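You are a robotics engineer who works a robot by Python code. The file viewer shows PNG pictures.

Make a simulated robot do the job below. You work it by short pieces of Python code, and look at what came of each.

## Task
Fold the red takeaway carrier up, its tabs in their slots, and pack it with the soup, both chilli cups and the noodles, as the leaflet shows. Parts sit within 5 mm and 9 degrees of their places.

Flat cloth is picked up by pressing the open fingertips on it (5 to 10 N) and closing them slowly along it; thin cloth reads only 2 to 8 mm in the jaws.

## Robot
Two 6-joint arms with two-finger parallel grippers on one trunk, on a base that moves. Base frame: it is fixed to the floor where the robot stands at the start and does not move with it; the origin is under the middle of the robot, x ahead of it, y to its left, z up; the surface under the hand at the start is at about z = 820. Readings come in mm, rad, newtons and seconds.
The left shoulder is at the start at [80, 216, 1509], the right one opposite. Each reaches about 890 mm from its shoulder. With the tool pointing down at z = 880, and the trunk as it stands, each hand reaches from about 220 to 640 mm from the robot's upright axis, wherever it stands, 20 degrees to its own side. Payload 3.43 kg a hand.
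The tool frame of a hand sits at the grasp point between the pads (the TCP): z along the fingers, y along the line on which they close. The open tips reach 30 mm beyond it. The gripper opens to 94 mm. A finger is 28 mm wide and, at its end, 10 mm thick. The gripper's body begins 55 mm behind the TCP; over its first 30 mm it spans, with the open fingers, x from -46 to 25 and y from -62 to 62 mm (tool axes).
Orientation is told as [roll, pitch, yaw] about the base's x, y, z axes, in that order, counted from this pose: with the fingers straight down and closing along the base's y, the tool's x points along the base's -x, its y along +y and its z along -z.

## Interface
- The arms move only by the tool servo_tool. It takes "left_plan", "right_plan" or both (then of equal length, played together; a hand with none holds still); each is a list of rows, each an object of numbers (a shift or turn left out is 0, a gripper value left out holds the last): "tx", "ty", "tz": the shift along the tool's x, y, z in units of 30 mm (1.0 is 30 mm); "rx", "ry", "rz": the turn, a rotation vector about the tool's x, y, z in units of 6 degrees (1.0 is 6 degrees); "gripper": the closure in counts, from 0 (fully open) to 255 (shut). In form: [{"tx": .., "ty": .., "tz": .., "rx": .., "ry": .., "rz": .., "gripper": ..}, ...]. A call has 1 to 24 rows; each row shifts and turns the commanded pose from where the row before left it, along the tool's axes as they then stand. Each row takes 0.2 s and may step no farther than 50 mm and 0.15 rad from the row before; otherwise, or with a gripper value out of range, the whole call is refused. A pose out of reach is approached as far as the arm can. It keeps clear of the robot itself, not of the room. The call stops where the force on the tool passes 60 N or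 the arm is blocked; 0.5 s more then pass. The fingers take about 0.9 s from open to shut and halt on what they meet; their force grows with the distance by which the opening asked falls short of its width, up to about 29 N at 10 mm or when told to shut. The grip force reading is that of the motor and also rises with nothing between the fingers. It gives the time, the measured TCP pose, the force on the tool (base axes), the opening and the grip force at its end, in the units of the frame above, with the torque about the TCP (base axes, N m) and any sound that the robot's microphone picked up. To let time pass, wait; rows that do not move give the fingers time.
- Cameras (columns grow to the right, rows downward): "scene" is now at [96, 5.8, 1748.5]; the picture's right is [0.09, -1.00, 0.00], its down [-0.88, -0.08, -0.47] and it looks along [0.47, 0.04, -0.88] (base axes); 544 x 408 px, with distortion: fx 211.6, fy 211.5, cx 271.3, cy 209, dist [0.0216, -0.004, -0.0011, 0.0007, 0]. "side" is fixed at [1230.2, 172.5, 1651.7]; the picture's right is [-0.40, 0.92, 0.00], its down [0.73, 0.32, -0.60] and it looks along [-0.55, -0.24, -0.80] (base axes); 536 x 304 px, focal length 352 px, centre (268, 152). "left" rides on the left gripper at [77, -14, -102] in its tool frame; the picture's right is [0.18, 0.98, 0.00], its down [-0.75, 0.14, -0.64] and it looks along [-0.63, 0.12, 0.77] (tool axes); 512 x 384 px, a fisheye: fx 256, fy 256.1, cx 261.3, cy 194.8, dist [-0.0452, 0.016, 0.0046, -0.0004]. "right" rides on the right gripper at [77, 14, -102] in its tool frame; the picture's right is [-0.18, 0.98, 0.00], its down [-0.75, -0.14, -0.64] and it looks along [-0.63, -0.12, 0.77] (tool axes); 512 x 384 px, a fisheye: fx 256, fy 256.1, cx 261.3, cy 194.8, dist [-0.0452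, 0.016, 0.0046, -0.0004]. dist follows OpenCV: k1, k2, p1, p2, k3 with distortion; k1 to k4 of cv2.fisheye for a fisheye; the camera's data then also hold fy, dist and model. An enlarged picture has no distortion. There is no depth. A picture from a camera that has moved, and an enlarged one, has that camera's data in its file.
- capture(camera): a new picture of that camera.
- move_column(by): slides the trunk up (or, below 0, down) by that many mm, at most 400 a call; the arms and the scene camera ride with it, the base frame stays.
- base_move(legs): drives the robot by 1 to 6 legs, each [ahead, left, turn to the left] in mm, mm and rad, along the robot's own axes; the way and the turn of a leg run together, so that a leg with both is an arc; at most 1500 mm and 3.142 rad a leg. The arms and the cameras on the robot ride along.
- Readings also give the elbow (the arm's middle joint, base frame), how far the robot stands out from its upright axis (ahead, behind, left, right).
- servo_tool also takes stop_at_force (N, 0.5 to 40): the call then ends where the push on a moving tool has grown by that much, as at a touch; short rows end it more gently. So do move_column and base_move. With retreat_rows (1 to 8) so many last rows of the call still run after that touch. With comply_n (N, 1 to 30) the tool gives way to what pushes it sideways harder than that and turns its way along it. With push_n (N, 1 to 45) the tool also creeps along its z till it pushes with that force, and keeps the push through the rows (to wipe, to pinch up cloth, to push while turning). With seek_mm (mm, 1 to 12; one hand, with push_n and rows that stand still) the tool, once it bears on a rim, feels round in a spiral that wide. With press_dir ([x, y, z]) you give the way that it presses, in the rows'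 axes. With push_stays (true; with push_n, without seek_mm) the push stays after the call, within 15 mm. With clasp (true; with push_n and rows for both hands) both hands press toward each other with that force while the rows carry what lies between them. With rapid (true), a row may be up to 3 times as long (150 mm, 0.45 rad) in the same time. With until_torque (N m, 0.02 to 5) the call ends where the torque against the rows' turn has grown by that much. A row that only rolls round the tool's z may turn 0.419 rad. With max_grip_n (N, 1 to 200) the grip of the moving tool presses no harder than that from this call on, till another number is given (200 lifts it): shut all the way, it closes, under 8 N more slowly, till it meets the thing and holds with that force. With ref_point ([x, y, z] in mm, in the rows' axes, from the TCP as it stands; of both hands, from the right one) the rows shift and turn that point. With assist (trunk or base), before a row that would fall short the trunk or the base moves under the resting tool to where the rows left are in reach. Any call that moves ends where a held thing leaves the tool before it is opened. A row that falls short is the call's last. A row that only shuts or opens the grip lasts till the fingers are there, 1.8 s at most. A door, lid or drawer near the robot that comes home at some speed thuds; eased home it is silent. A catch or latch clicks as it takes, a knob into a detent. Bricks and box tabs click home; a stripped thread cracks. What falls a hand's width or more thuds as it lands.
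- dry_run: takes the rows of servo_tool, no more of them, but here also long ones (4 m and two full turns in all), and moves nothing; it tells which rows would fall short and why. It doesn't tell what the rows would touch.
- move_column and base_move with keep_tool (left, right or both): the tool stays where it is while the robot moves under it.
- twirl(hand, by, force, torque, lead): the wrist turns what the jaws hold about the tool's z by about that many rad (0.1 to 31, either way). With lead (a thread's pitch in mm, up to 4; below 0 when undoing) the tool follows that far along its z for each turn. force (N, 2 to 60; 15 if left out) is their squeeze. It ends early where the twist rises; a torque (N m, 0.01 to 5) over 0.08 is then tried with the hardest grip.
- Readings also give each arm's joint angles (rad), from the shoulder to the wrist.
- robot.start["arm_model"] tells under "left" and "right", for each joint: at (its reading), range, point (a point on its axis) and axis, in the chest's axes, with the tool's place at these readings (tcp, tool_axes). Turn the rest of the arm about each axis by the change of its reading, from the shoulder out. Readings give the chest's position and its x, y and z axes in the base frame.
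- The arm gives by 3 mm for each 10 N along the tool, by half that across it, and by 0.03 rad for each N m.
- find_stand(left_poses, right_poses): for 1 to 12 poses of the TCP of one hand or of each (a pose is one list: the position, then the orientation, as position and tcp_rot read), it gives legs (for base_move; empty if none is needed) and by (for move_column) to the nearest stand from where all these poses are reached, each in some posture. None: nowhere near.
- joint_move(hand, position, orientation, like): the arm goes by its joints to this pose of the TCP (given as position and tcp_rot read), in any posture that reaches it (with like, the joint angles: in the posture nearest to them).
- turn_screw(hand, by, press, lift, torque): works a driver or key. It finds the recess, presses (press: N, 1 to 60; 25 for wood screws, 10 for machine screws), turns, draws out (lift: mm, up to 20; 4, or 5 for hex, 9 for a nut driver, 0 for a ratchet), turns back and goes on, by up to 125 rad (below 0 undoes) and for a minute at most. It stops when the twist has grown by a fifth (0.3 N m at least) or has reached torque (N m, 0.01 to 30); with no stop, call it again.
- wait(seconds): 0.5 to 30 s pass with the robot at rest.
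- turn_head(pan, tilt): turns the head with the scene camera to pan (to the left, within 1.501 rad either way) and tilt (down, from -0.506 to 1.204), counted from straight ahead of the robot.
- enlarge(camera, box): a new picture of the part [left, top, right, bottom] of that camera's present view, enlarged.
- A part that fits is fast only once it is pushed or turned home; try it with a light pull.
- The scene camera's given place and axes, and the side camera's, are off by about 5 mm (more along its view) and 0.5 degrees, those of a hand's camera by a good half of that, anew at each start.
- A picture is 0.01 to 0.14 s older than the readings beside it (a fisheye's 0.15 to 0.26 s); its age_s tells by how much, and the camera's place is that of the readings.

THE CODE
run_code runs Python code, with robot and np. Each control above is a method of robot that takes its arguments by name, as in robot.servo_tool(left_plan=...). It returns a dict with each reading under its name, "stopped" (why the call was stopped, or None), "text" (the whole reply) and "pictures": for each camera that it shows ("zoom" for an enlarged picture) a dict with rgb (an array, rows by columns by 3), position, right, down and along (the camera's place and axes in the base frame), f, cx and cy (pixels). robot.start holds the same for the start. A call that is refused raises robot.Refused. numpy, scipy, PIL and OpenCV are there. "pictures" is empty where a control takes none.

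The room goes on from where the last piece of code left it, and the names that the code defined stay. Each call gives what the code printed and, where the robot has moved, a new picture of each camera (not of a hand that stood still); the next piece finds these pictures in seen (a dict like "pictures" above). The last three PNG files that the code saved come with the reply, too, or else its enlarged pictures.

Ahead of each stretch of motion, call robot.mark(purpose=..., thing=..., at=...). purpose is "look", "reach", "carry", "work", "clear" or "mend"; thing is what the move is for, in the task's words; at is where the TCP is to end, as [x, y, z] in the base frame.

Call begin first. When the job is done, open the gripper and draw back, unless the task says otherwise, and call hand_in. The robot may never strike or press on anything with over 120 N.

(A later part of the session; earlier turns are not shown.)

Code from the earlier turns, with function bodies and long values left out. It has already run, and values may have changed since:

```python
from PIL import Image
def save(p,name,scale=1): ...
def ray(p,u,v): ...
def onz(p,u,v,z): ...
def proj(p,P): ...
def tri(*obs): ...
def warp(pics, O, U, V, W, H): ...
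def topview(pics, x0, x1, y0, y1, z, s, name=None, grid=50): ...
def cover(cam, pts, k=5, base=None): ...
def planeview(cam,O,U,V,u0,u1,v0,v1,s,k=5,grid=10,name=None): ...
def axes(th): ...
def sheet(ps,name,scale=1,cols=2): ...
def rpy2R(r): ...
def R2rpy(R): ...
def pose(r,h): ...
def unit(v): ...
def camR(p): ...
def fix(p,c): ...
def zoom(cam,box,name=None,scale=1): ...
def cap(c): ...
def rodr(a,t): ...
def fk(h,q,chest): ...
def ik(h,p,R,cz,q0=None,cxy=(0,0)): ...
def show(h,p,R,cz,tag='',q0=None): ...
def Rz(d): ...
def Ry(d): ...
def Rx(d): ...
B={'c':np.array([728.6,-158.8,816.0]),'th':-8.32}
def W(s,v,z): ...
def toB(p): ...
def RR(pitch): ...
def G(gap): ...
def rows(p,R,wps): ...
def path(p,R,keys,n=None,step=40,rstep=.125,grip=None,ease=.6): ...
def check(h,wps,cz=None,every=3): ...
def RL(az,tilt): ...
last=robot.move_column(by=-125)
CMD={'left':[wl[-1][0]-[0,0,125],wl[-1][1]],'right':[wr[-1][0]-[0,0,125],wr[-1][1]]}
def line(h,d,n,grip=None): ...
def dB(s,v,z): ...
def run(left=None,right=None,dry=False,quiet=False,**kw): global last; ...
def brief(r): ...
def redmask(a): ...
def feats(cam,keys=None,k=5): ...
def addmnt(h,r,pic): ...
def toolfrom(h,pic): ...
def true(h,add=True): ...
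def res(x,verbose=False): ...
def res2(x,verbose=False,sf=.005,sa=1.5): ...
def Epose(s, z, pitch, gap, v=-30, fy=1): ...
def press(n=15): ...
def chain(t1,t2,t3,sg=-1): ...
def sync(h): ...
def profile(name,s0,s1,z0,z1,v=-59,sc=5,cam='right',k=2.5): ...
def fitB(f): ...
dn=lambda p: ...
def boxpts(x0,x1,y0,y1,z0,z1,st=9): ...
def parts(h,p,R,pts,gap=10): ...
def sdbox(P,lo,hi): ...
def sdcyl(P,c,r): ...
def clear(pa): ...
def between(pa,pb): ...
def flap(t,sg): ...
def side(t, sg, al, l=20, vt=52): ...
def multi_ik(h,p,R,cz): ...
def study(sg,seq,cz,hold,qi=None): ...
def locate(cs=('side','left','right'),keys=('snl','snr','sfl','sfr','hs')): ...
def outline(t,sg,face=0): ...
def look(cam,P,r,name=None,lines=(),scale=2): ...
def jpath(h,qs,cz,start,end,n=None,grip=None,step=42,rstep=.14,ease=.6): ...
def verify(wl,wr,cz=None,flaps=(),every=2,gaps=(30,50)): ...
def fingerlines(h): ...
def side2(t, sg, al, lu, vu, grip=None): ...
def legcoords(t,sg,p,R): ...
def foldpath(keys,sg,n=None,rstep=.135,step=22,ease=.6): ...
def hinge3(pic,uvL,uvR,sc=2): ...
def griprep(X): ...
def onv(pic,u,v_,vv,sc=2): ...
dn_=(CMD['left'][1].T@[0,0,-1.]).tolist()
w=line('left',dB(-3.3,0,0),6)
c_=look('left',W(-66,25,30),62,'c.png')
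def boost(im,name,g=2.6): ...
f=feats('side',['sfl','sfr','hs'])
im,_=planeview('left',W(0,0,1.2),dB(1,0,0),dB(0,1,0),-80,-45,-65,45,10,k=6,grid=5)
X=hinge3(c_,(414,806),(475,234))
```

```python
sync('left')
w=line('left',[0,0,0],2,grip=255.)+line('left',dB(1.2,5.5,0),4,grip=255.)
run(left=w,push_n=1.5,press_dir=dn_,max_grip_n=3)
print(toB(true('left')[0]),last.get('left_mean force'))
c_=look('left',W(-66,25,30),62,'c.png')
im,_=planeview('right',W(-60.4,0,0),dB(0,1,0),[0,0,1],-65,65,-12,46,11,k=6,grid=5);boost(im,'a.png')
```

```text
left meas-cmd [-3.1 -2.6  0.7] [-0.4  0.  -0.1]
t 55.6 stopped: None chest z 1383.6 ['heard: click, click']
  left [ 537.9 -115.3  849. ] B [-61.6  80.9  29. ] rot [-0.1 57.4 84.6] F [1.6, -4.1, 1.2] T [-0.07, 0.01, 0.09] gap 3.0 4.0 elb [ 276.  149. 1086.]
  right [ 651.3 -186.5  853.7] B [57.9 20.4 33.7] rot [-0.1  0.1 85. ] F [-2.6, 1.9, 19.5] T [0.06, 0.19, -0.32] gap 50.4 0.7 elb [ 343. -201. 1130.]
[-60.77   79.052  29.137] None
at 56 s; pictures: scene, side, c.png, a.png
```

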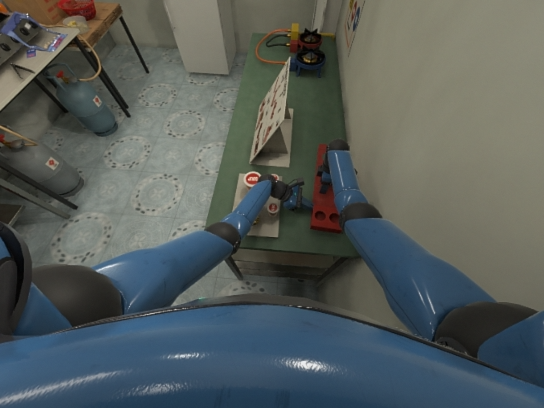

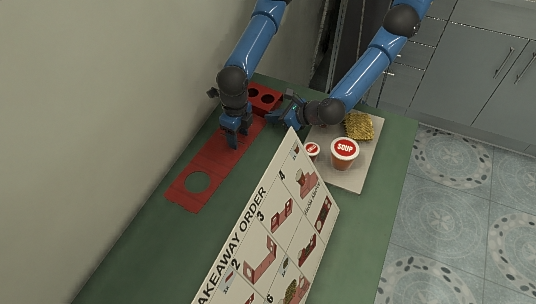

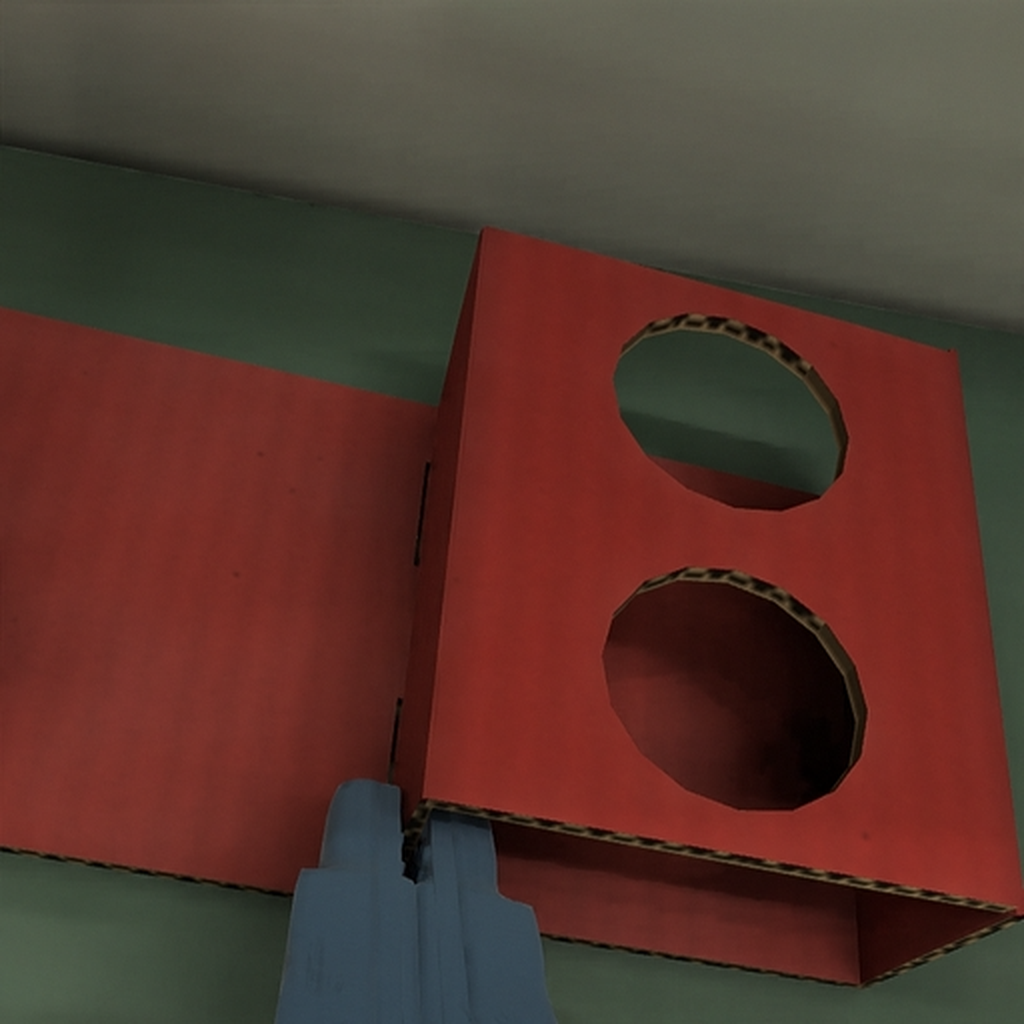

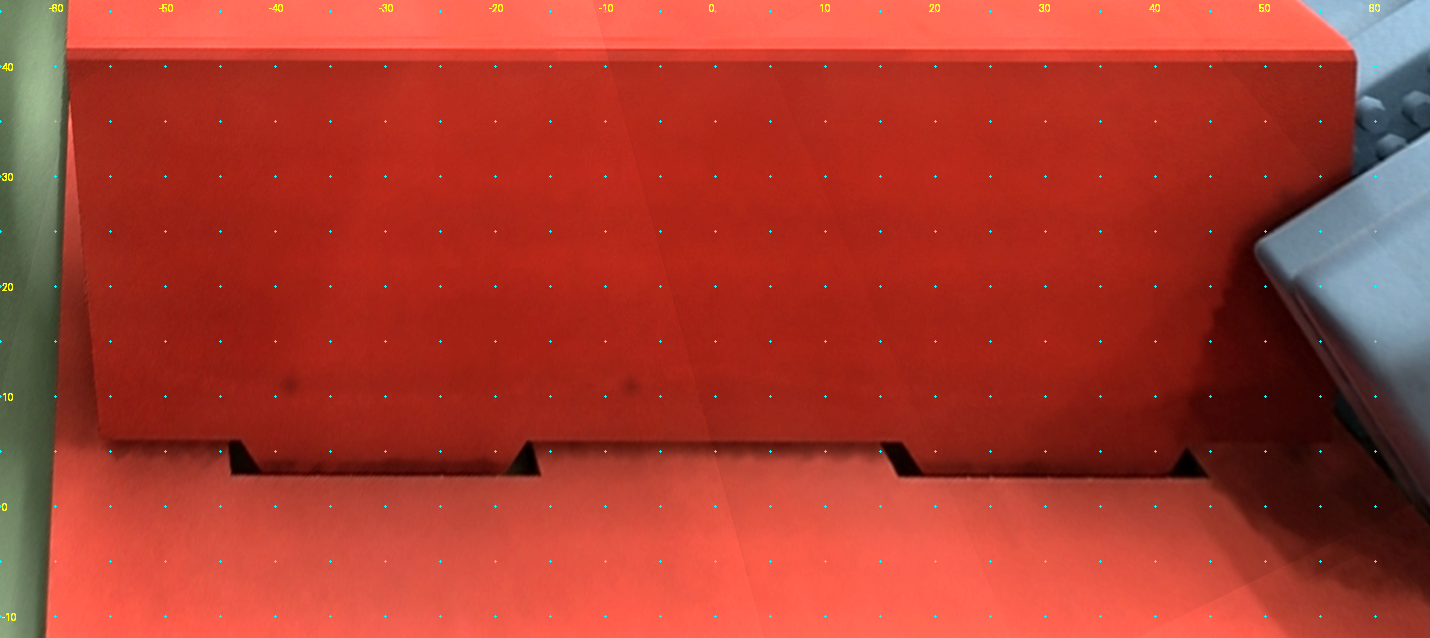

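```python
sync('left')
w=line('left',dB(-.6,-2,1.6),2,grip=255.)
run(left=w+[w[-1]]*3,max_grip_n=8)
print(toB(true('left')[0]),last.get('left_mean force'),last.get('right_mean force'))
im,_=planeview('right',W(-60.4,0,0),dB(0,1,0),[0,0,1],-65,65,-12,46,11,k=6,grid=5);boost(im,'a.png')
```

```text
left meas-cmd [ 0.8  3.  -2.7] [ 0.1 -0.1  0.1]
t 56.7 stopped: None chest z 1383.6 []
  left [ 538.5 -116.1  848. ] B [-60.9  80.1  28. ] rot [-0.2 56.9 84.6] F [2.3, -1.8, -0.7] T [-0.01, -0.03, 0.04] gap 2.5 6.9 elb [ 276.  150. 1083.]
  right [ 651.3 -186.4  853.7] B [57.9 20.5 33.7] rot [-0.1  0.2 85. ] F [-3.1, 1.2, 18.7] T [0.05, 0.26, -0.31] gap 50.4 0.1 elb [ 341. -204. 1132.]
[-61.318  80.898  28.057] [2.07, -1.04, -0.21] [-3.89, 1.28, 19.03]
at 57 s; pictures: scene, side, a.png
```

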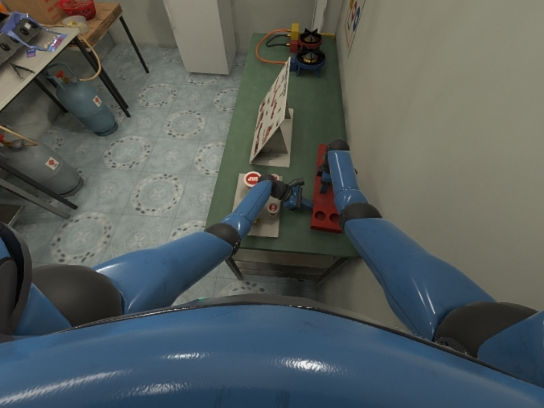

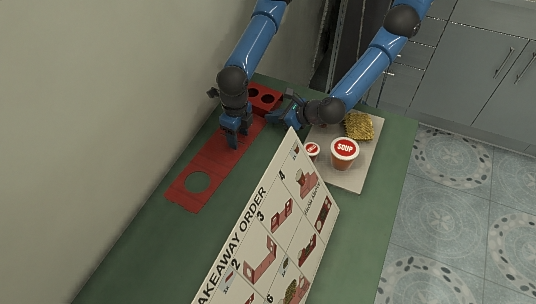

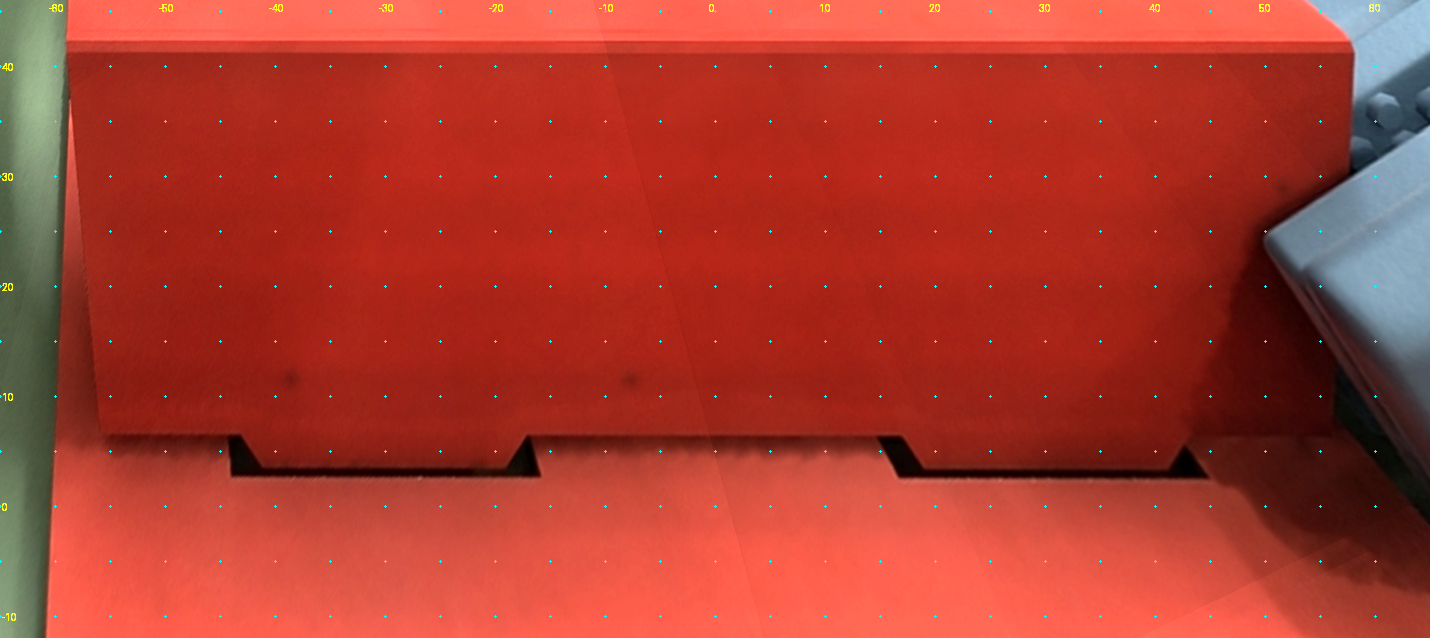

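```python
w=line('left',dB(0.6,0,1.2),2)
run(left=w+[w[-1]]*3)
print(toB(true('left')[0]),last.get('left_mean force'),last.get('right_mean force'))
im,_=planeview('right',W(-60.4,0,0),dB(0,1,0),[0,0,1],-65,65,-12,46,11,k=6,grid=5);boost(im,'a.png')
```

```text
left meas-cmd [ 0.1  3.1 -2.5] [ 0.2 -0.2  0. ]
t 57.8 stopped: None chest z 1383.6 []
  left [ 538.4 -116.1  849.4] B [-61.   80.1  29.4] rot [-0.3 56.8 84.5] F [-0.8, 1.1, -0.8] T [-0.04, -0.06, 0.01] gap 2.5 7.4 elb [ 276.  150. 1083.]
  right [ 651.3 -186.4  853.7] B [57.9 20.5 33.7] rot [-0.1  0.2 85. ] F [-3.3, 0.7, 17.3] T [0.08, 0.25, -0.3] gap 50.4 0.3 elb [ 341. -204. 1132.]
[-59.909  80.118  30.265] [-0.38, 0.19, -0.51] [-2.51, 0.51, 16.94]
at 58 s; pictures: scene, side, a.png
```

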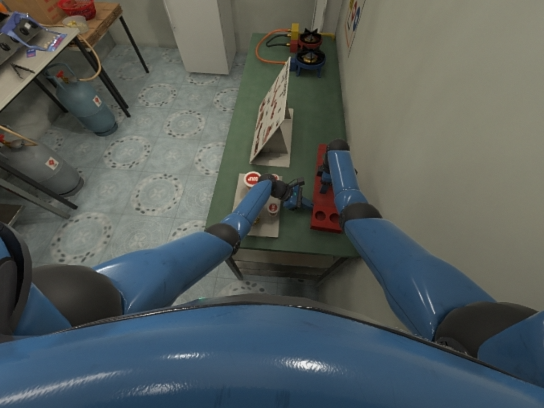

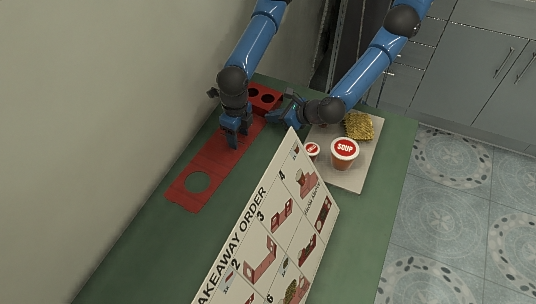

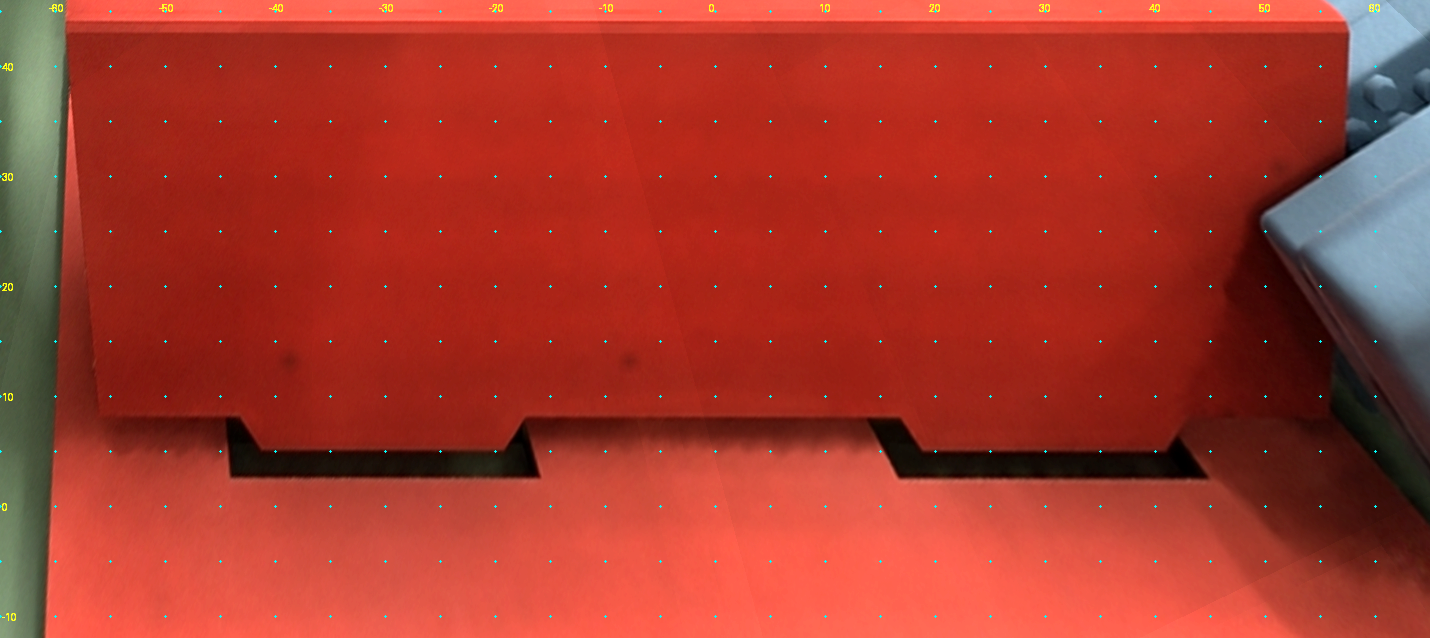

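```python
robot.mark(purpose='work',thing='red takeaway carrier',at=CMD['left'][0].round().tolist())
run(left=line('left',dB(0,0,3),3,grip=255.),max_grip_n=20)
print(toB(true('left')[0]))
im,_=planeview('left',W(0,0,1.2),dB(1,0,0),dB(0,1,0),-80,-45,-65,45,10,k=6,grid=5);boost(im.rotate(90,expand=True),'b.png',2)
c_=look('left',W(-66,25,30),62,'c.png')
```

```text
left meas-cmd [ 0.2  3.7 -1.7] [ 0.  -0.2  0.1]
t 58.7 stopped: None chest z 1383.6 []
  left [ 538.5 -115.5  853.2] B [-61.   80.7  33.2] rot [-0.3 57.  84.5] F [-0.4, -1.7, 0.2] T [-0.04, -0.08, 0.02] gap 2.1 15.6 elb [ 272.  150. 1081.]
  right [ 651.3 -186.4  853.7] B [57.9 20.5 33.7] rot [-0.1  0.1 85. ] F [-3.1, 1.5, 16.9] T [0.08, 0.18, -0.28] gap 50.4 0.2 elb [ 341. -204. 1132.]
[-60.446  80.807  31.355]
at 59 s; pictures: scene, side, b.png, c.png
```

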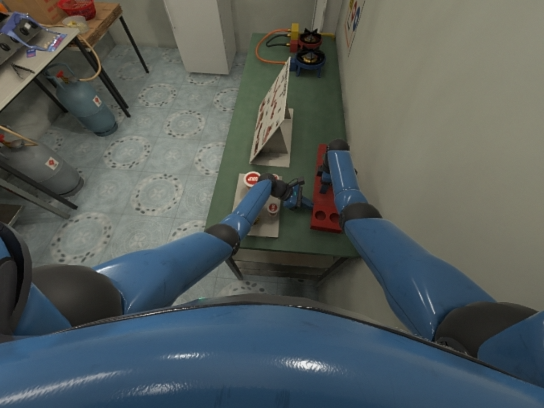

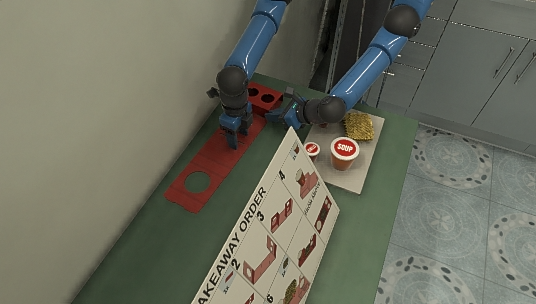

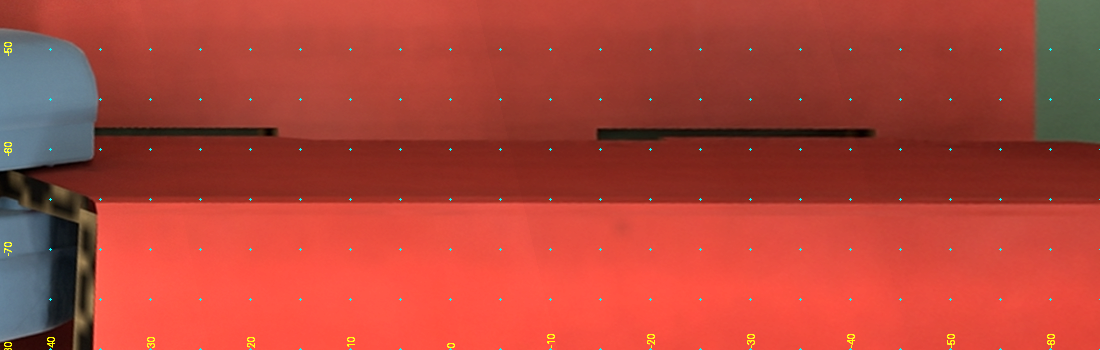

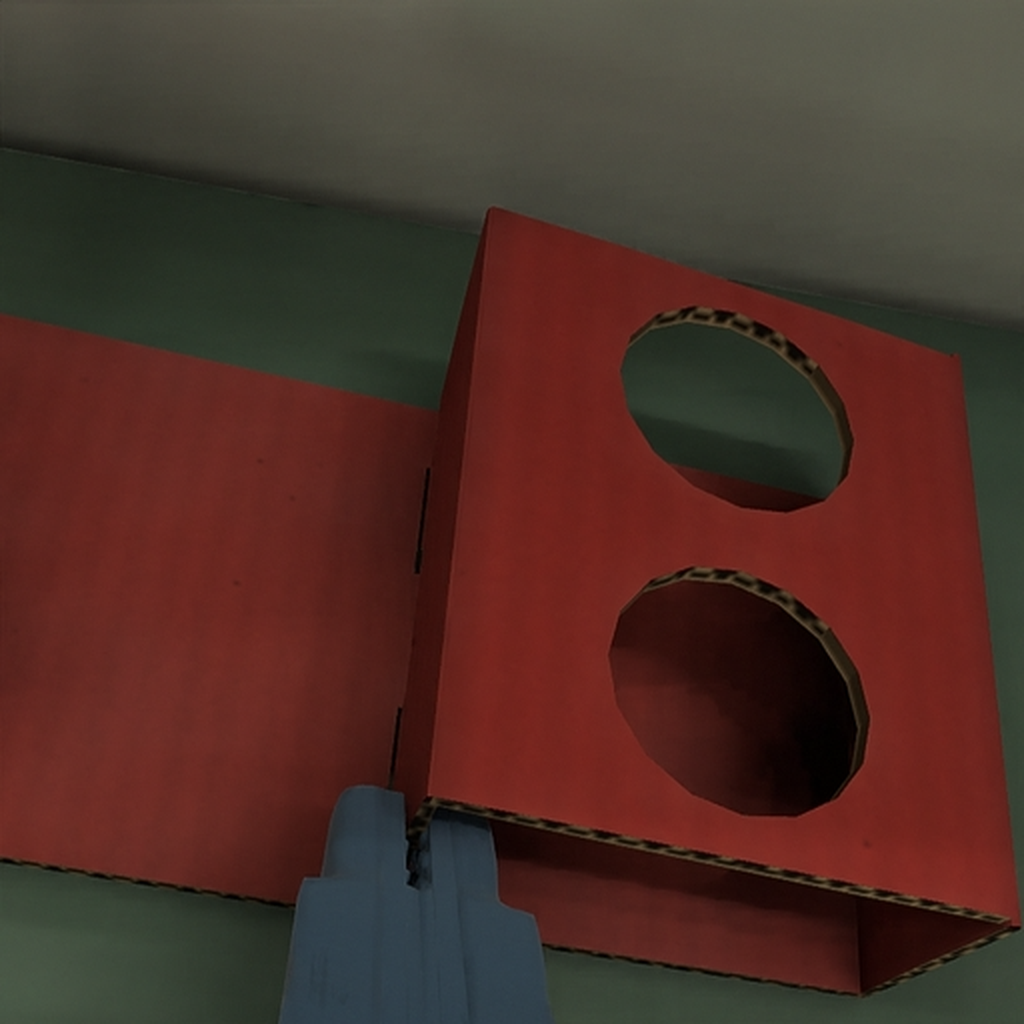

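```python
run(left=line('left',dB(-.5,0,-4.8),3))
im,_=planeview('right',W(-60.4,0,0),dB(0,1,0),[0,0,1],-65,65,-12,46,11,k=6,grid=5);boost(im,'a.png')
run(left=line('left',[0,0,0],7),push_n=10,press_dir=dn_)
print(toB(true('left')[0]),last.get('left_mean force'))
im,_=planeview('right',W(-60.4,0,0),dB(0,1,0),[0,0,1],-65,65,-12,46,11,k=6,grid=5);boost(im,'b.png')
im,_=planeview('left',W(0,0,1.2),dB(1,0,0),dB(0,1,0),-80,-45,-65,45,10,k=6,grid=5);boost(im.rotate(90,expand=True),'c.png',2)
```

```text
left meas-cmd [ 0.7  3.9 -0.7] [ 0.1 -0.1  0.1]
t 59.5 stopped: None chest z 1383.6 []
  left [ 538.5 -115.2  849.4] B [-61.   81.   29.4] rot [-0.2 56.9 84.7] F [0.4, -1.0, -1.0] T [0.03, -0.05, 0.01] gap 2.1 16.5 elb [ 275.  146. 1082.]
  right [ 651.4 -186.4  853.7] B [58.  20.5 33.7] rot [-0.1  0.2 85.1] F [-1.9, 0.8, 17.3] T [0.06, 0.21, -0.27] gap 50.4 0.2 elb [ 341. -204. 1132.]
left meas-cmd [ 0.1  3.4 -2.5] [-0.3 -0.2  0.1]
t 61.1 stopped: None chest z 1384.3 []
  left [ 537.9 -115.7  847.6] B [-61.5  80.5  27.6] rot [-0.5 57.2 84.4] F [-1.0, -1.1, 9.1] T [0.01, 0.04, -0.04] gap 2.1 16.5 elb [ 276.  149. 1086.]
  right [ 651.3 -186.4  853.7] B [57.9 20.5 33.7] rot [-0.1  0.2 85.1] F [-1.0, 1.7, 17.2] T [0.12, 0.26, -0.25] gap 50.4 0.2 elb [ 343. -202. 1132.]
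[-61.751  80.41   27.719] [-1.27, -1.13, 9.29]
at 61 s; pictures: scene, left, side, a.png, b.png, c.png
```

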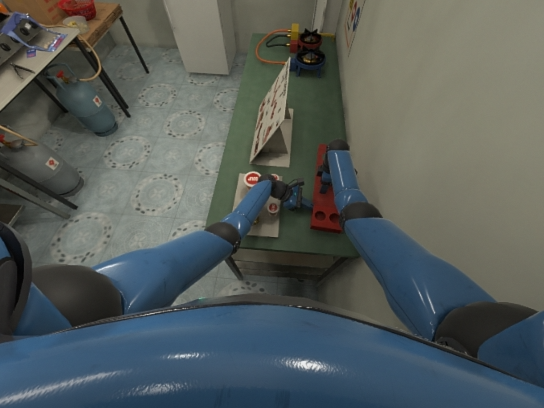

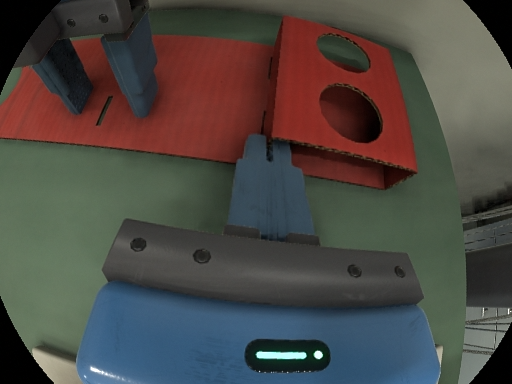

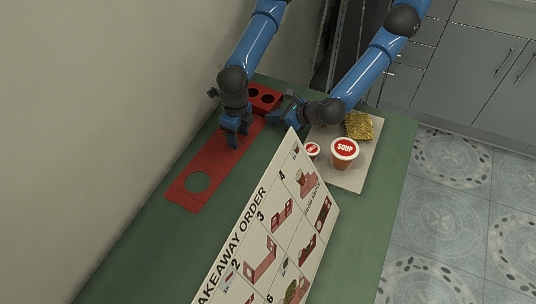

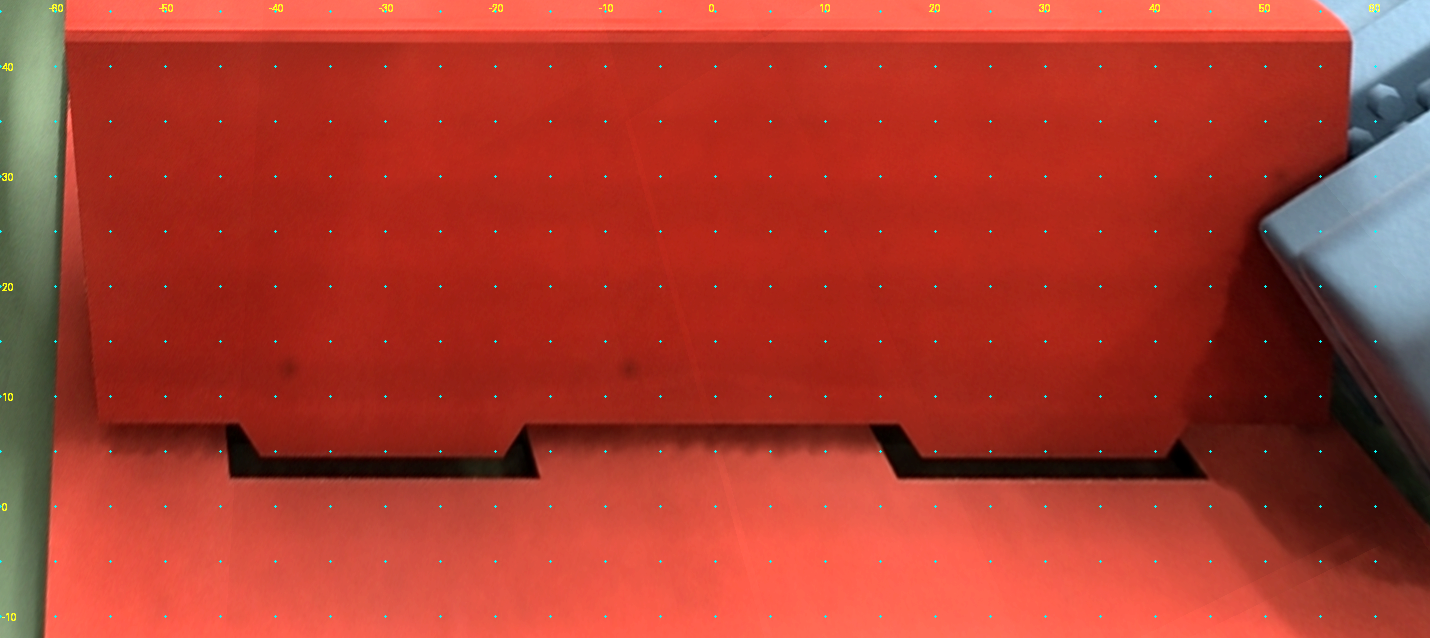

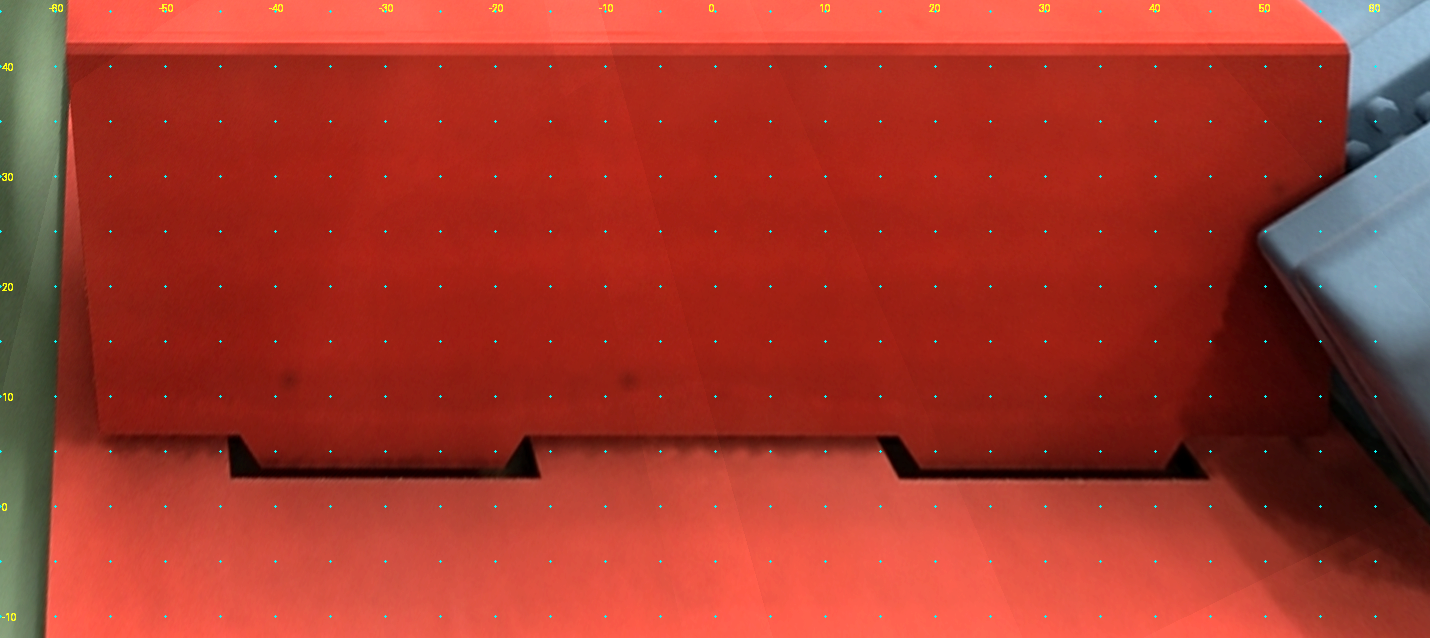

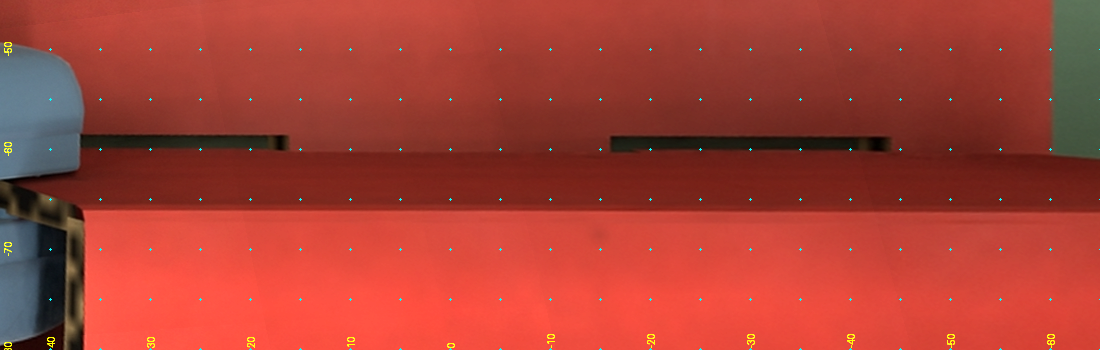

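```python
sync('left');p,R=CMD['left'];a33=np.radians(33)
cen=p+R@np.array([14,0,30.])+dB(0,6.5,-3.5)
w=[]
for d,dz in((0,2.5),(2,4),(6,4.5),(10,4.5),(13.5,4.5),(15,4.5),(15,4.5),(15,4.5)):
    Q=rodr(dB(1,0,0),np.radians(d));w.append((cen+Q@(p-cen)+[0,0,dz],Q@R,255.))
print(w[-1][1][:,2]);verify(w,None,gaps=(3,50),every=7)
run(left=w,max_grip_n=7)
print(toB(true('left')[0]),last.get('left_mean force'))
im,_=planeview('right',W(-60.4,0,0),dB(0,1,0),[0,0,1],-65,75,-12,50,10,k=6,grid=5);boost(im,'b.png')
im,_=planeview('left',W(0,0,1.2),dB(1,0,0),dB(0,1,0),-80,-45,-65,45,10,k=6,grid=5);boost(im.rotate(90,expand=True),'c.png',2)
```

```text
[-0.062 -0.666 -0.743]
0  l e0 [-0.33  0.49  0.81  1.05 -1.23  1.46] [ 538. -116.  850.] (12, 'wrist', 'cN') (69, 'fing', 'fing')
7  l e0 [-0.4   0.47  1.    0.73 -1.3   1.74] [ 537. -119.  859.] (36, 'box', 'cN') (44, 'cam', 'fore')
left meas-cmd [ 0.6  1.2 -4. ] [ 0.1 -0.2 -0.1]
t 62.8 stopped: None chest z 1383.2 ['heard: click, click']
  left [ 538.  -117.5  854.7] B [-61.3  78.7  34.7] rot [-0.3 41.9 84.4] F [-1.0, 1.1, -0.3] T [0.01, -0.02, -0.06] gap 2.3 6.6 elb [ 264.  140. 1084.]
  right [ 651.4 -186.4  853.7] B [58.  20.5 33.7] rot [-0.1  0.1 85.2] F [-3.7, 0.5, 18.6] T [0.04, 0.27, -0.2] gap 50.4 0.5 elb [ 343. -202. 1132.]
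[-60.671  78.326  34.871] [-1.29, 1.29, -0.16]
at 63 s; pictures: scene, left, side, b.png, c.png
```

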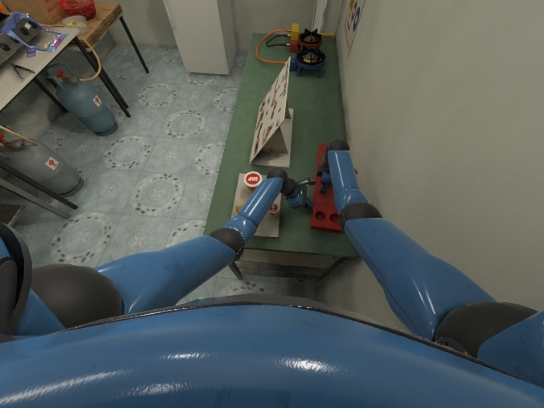

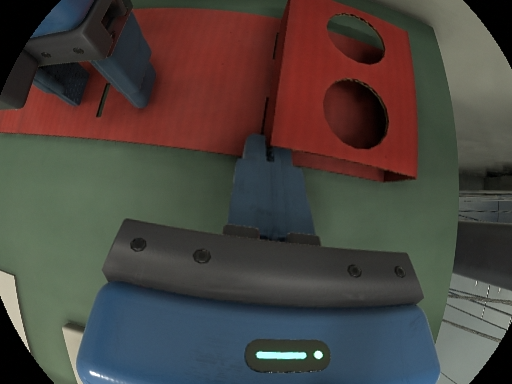

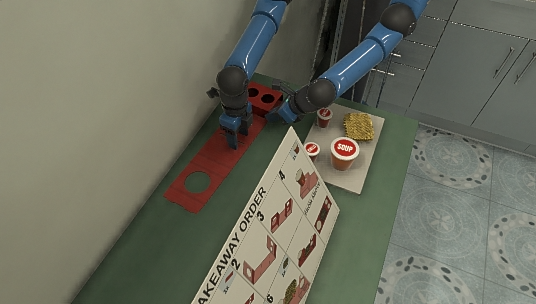

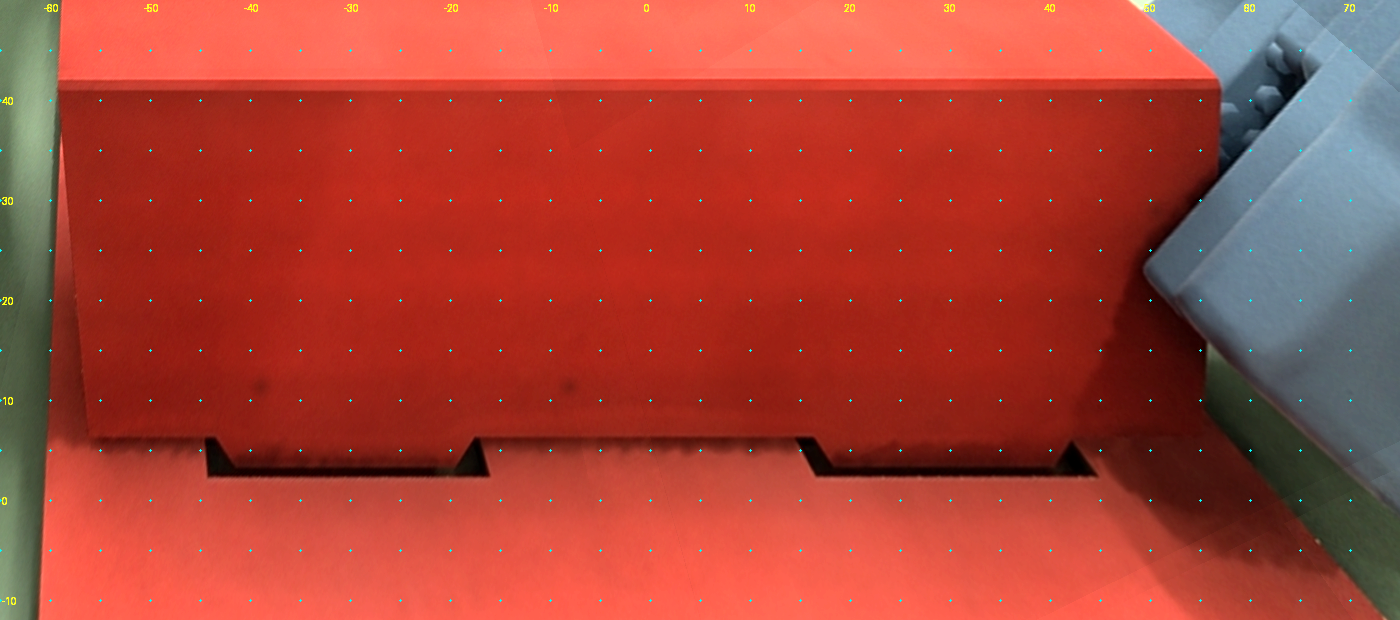

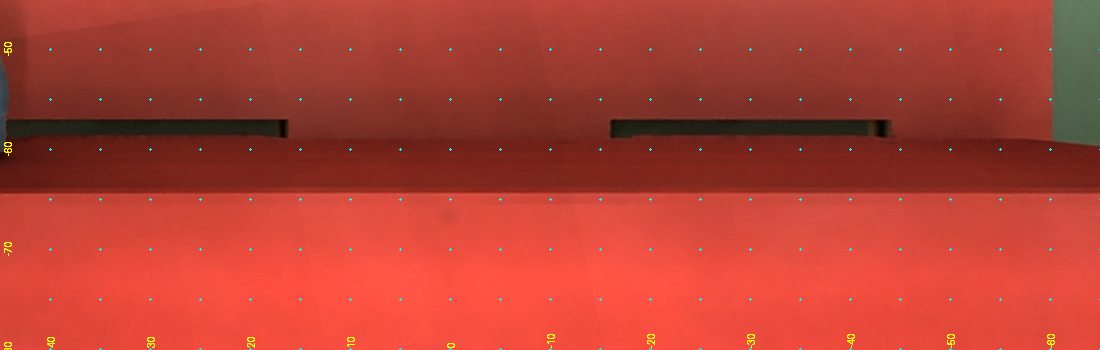

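```python
sync('left');dn_=(CMD['left'][1].T@[0,0,-1.]).tolist()
w=line('left',dB(.4,0,0),2,grip=255.)
run(left=w+[w[-1]]*6,push_n=10,press_dir=dn_,max_grip_n=22)
print(toB(true('left')[0]),last.get('left_mean force'))
im,_=planeview('right',W(-60.4,0,0),dB(0,1,0),[0,0,1],-65,75,-12,50,10,k=6,grid=5);boost(im,'b.png')
im,_=planeview('left',W(0,0,1.2),dB(1,0,0),dB(0,1,0),-80,-45,-65,45,10,k=6,grid=5);boost(im.rotate(90,expand=True),'c.png',2)
```

```text
left meas-cmd [-0.4  0.2 -2.9] [-0.2  0.1 -0.2]
t 64.6 stopped: None chest z 1383.3 []
  left [ 538.6 -117.8  852. ] B [-60.6  78.5  32. ] rot [ 0.1 42.2 84.6] F [-4.2, 2.4, 9.0] T [0.04, 0.1, -0.08] gap 1.8 28.6 elb [ 268.  136. 1081.]
  right [ 651.5 -186.4  853.7] B [58.1 20.5 33.7] rot [-0.2  0.1 85.2] F [-0.3, 0.7, 19.2] T [0.01, 0.26, -0.14] gap 50.4 0.0 elb [ 345. -204. 1131.]
[-61.141  78.84   32.876] [-3.83, 1.92, 9.82]
at 65 s; pictures: scene, side, b.png, c.png
```

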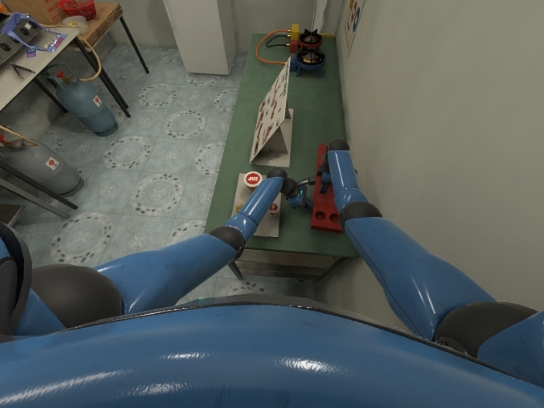

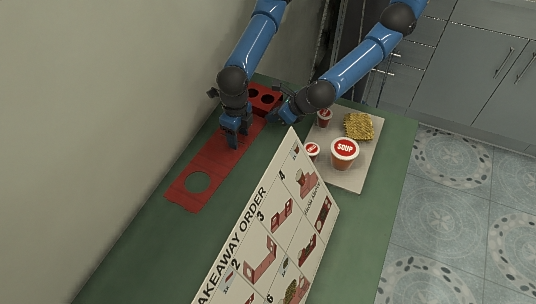

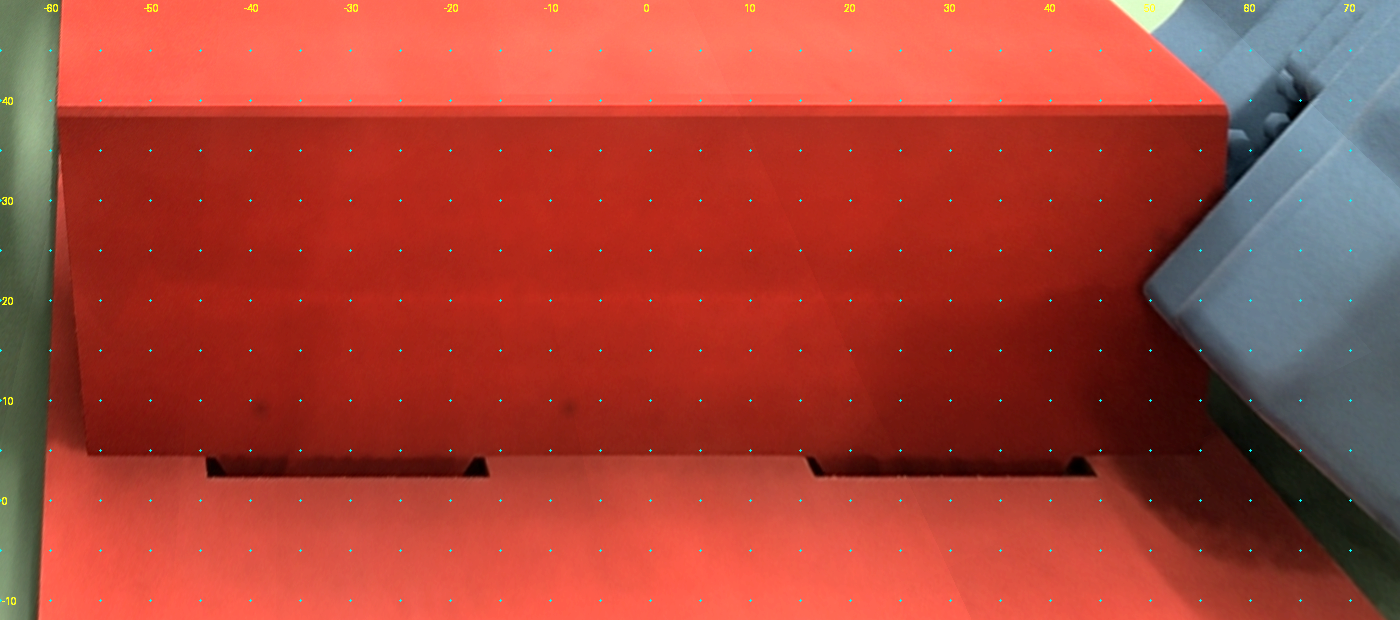

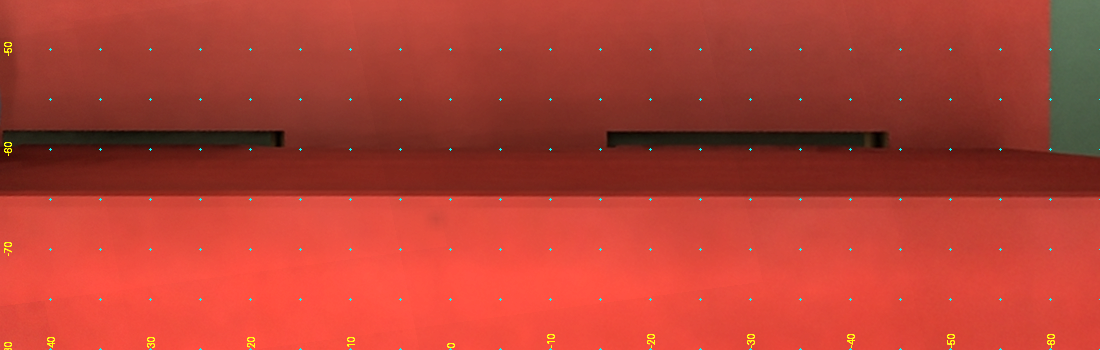

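```python
def tabs(name,sg=-1):
    im,_=planeview('right',W(sg*60.4,0,0),dB(0,1,0),[0,0,1],-65,75,-5,25,10,k=6,grid=5);boost(im,name)
w=line('left',dB(0,0,4.6),3)
run(left=w+[w[-1]]*3)
print(toB(true('left')[0]),last.get('left_mean force'));tabs('a.png')
im,_=planeview('left',W(0,0,1.2),dB(1,0,0),dB(0,1,0),-80,-45,-65,45,10,k=6,grid=5);boost(im.rotate(90,expand=True),'c.png',2)
```

```text
left meas-cmd [-0.3  0.2 -4.6] [-0.2  0.2 -0.1]
t 65.9 stopped: None chest z 1383.1 []
  left [ 538.7 -117.8  852. ] B [-60.5  78.5  32. ] rot [ 0.2 42.2 84.7] F [-2.2, 0.9, 1.5] T [-0.05, 0.03, -0.06] gap 1.8 29.2 elb [ 267.  138. 1082.]
  right [ 651.5 -186.4  853.7] B [58.1 20.5 33.7] rot [-0.1  0.1 85.2] F [-2.4, 0.4, 17.3] T [0.09, 0.24, -0.16] gap 50.4 0.5 elb [ 345. -201. 1132.]
[-61.049  78.815  32.846] [-1.91, 0.97, 1.66]
at 66 s; pictures: scene, side, a.png, c.png
```

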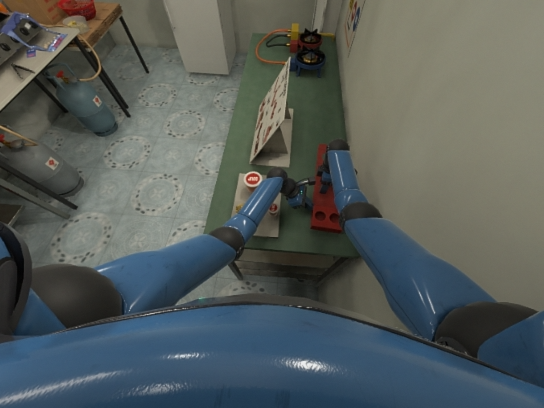

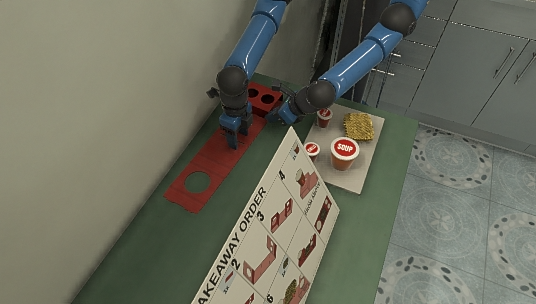

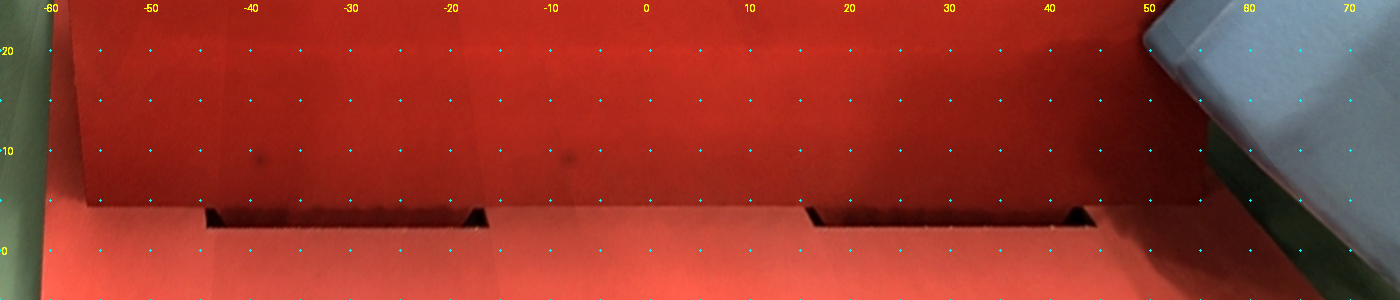

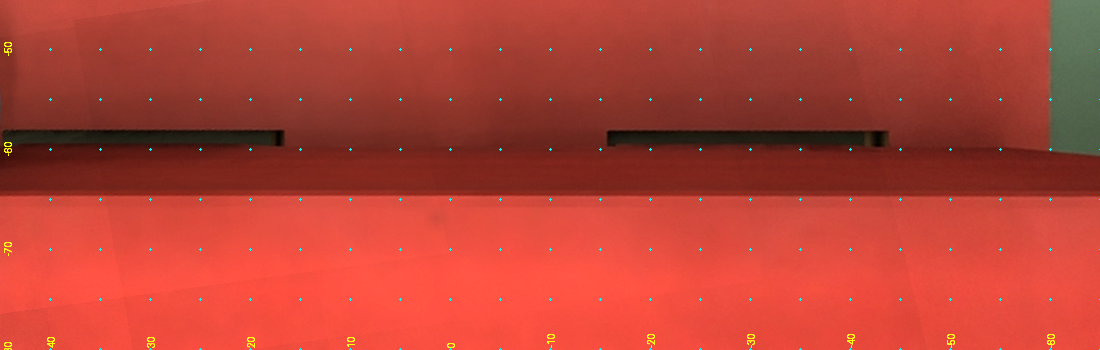

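```python
w=line('left',dB(-.5,0,2.0),2)
run(left=w+[w[-1]]*3)
print(toB(true('left')[0]),last.get('left_mean force'));tabs('a.png')
im,_=planeview('left',W(0,0,1.2),dB(1,0,0),dB(0,1,0),-80,-45,-65,45,10,k=6,grid=5);boost(im.rotate(90,expand=True),'c.png',2)
```

```text
left meas-cmd [-1.   1.  -3.7] [-0.1 -0.1  0.1]
t 67.0 stopped: None chest z 1383.1 []
  left [ 537.5 -116.9  854.9] B [-61.8  79.2  34.9] rot [-0.1 42.1 84.7] F [0.1, 2.1, -1.0] T [-0.04, -0.07, 0.01] gap 1.8 28.6 elb [ 267.  140. 1079.]
  right [ 651.9 -186.3  852.1] B [58.5 20.7 32.1] rot [-0.1  0.1 85.3] F [-3.2, 0.9, 19.8] T [0.08, 0.24, -0.12] gap 50.4 0.4 elb [ 345. -201. 1132.]
[-60.032  78.067  34.408] [-0.13, 1.04, -1.46]
at 67 s; pictures: scene, side, a.png, c.png
```

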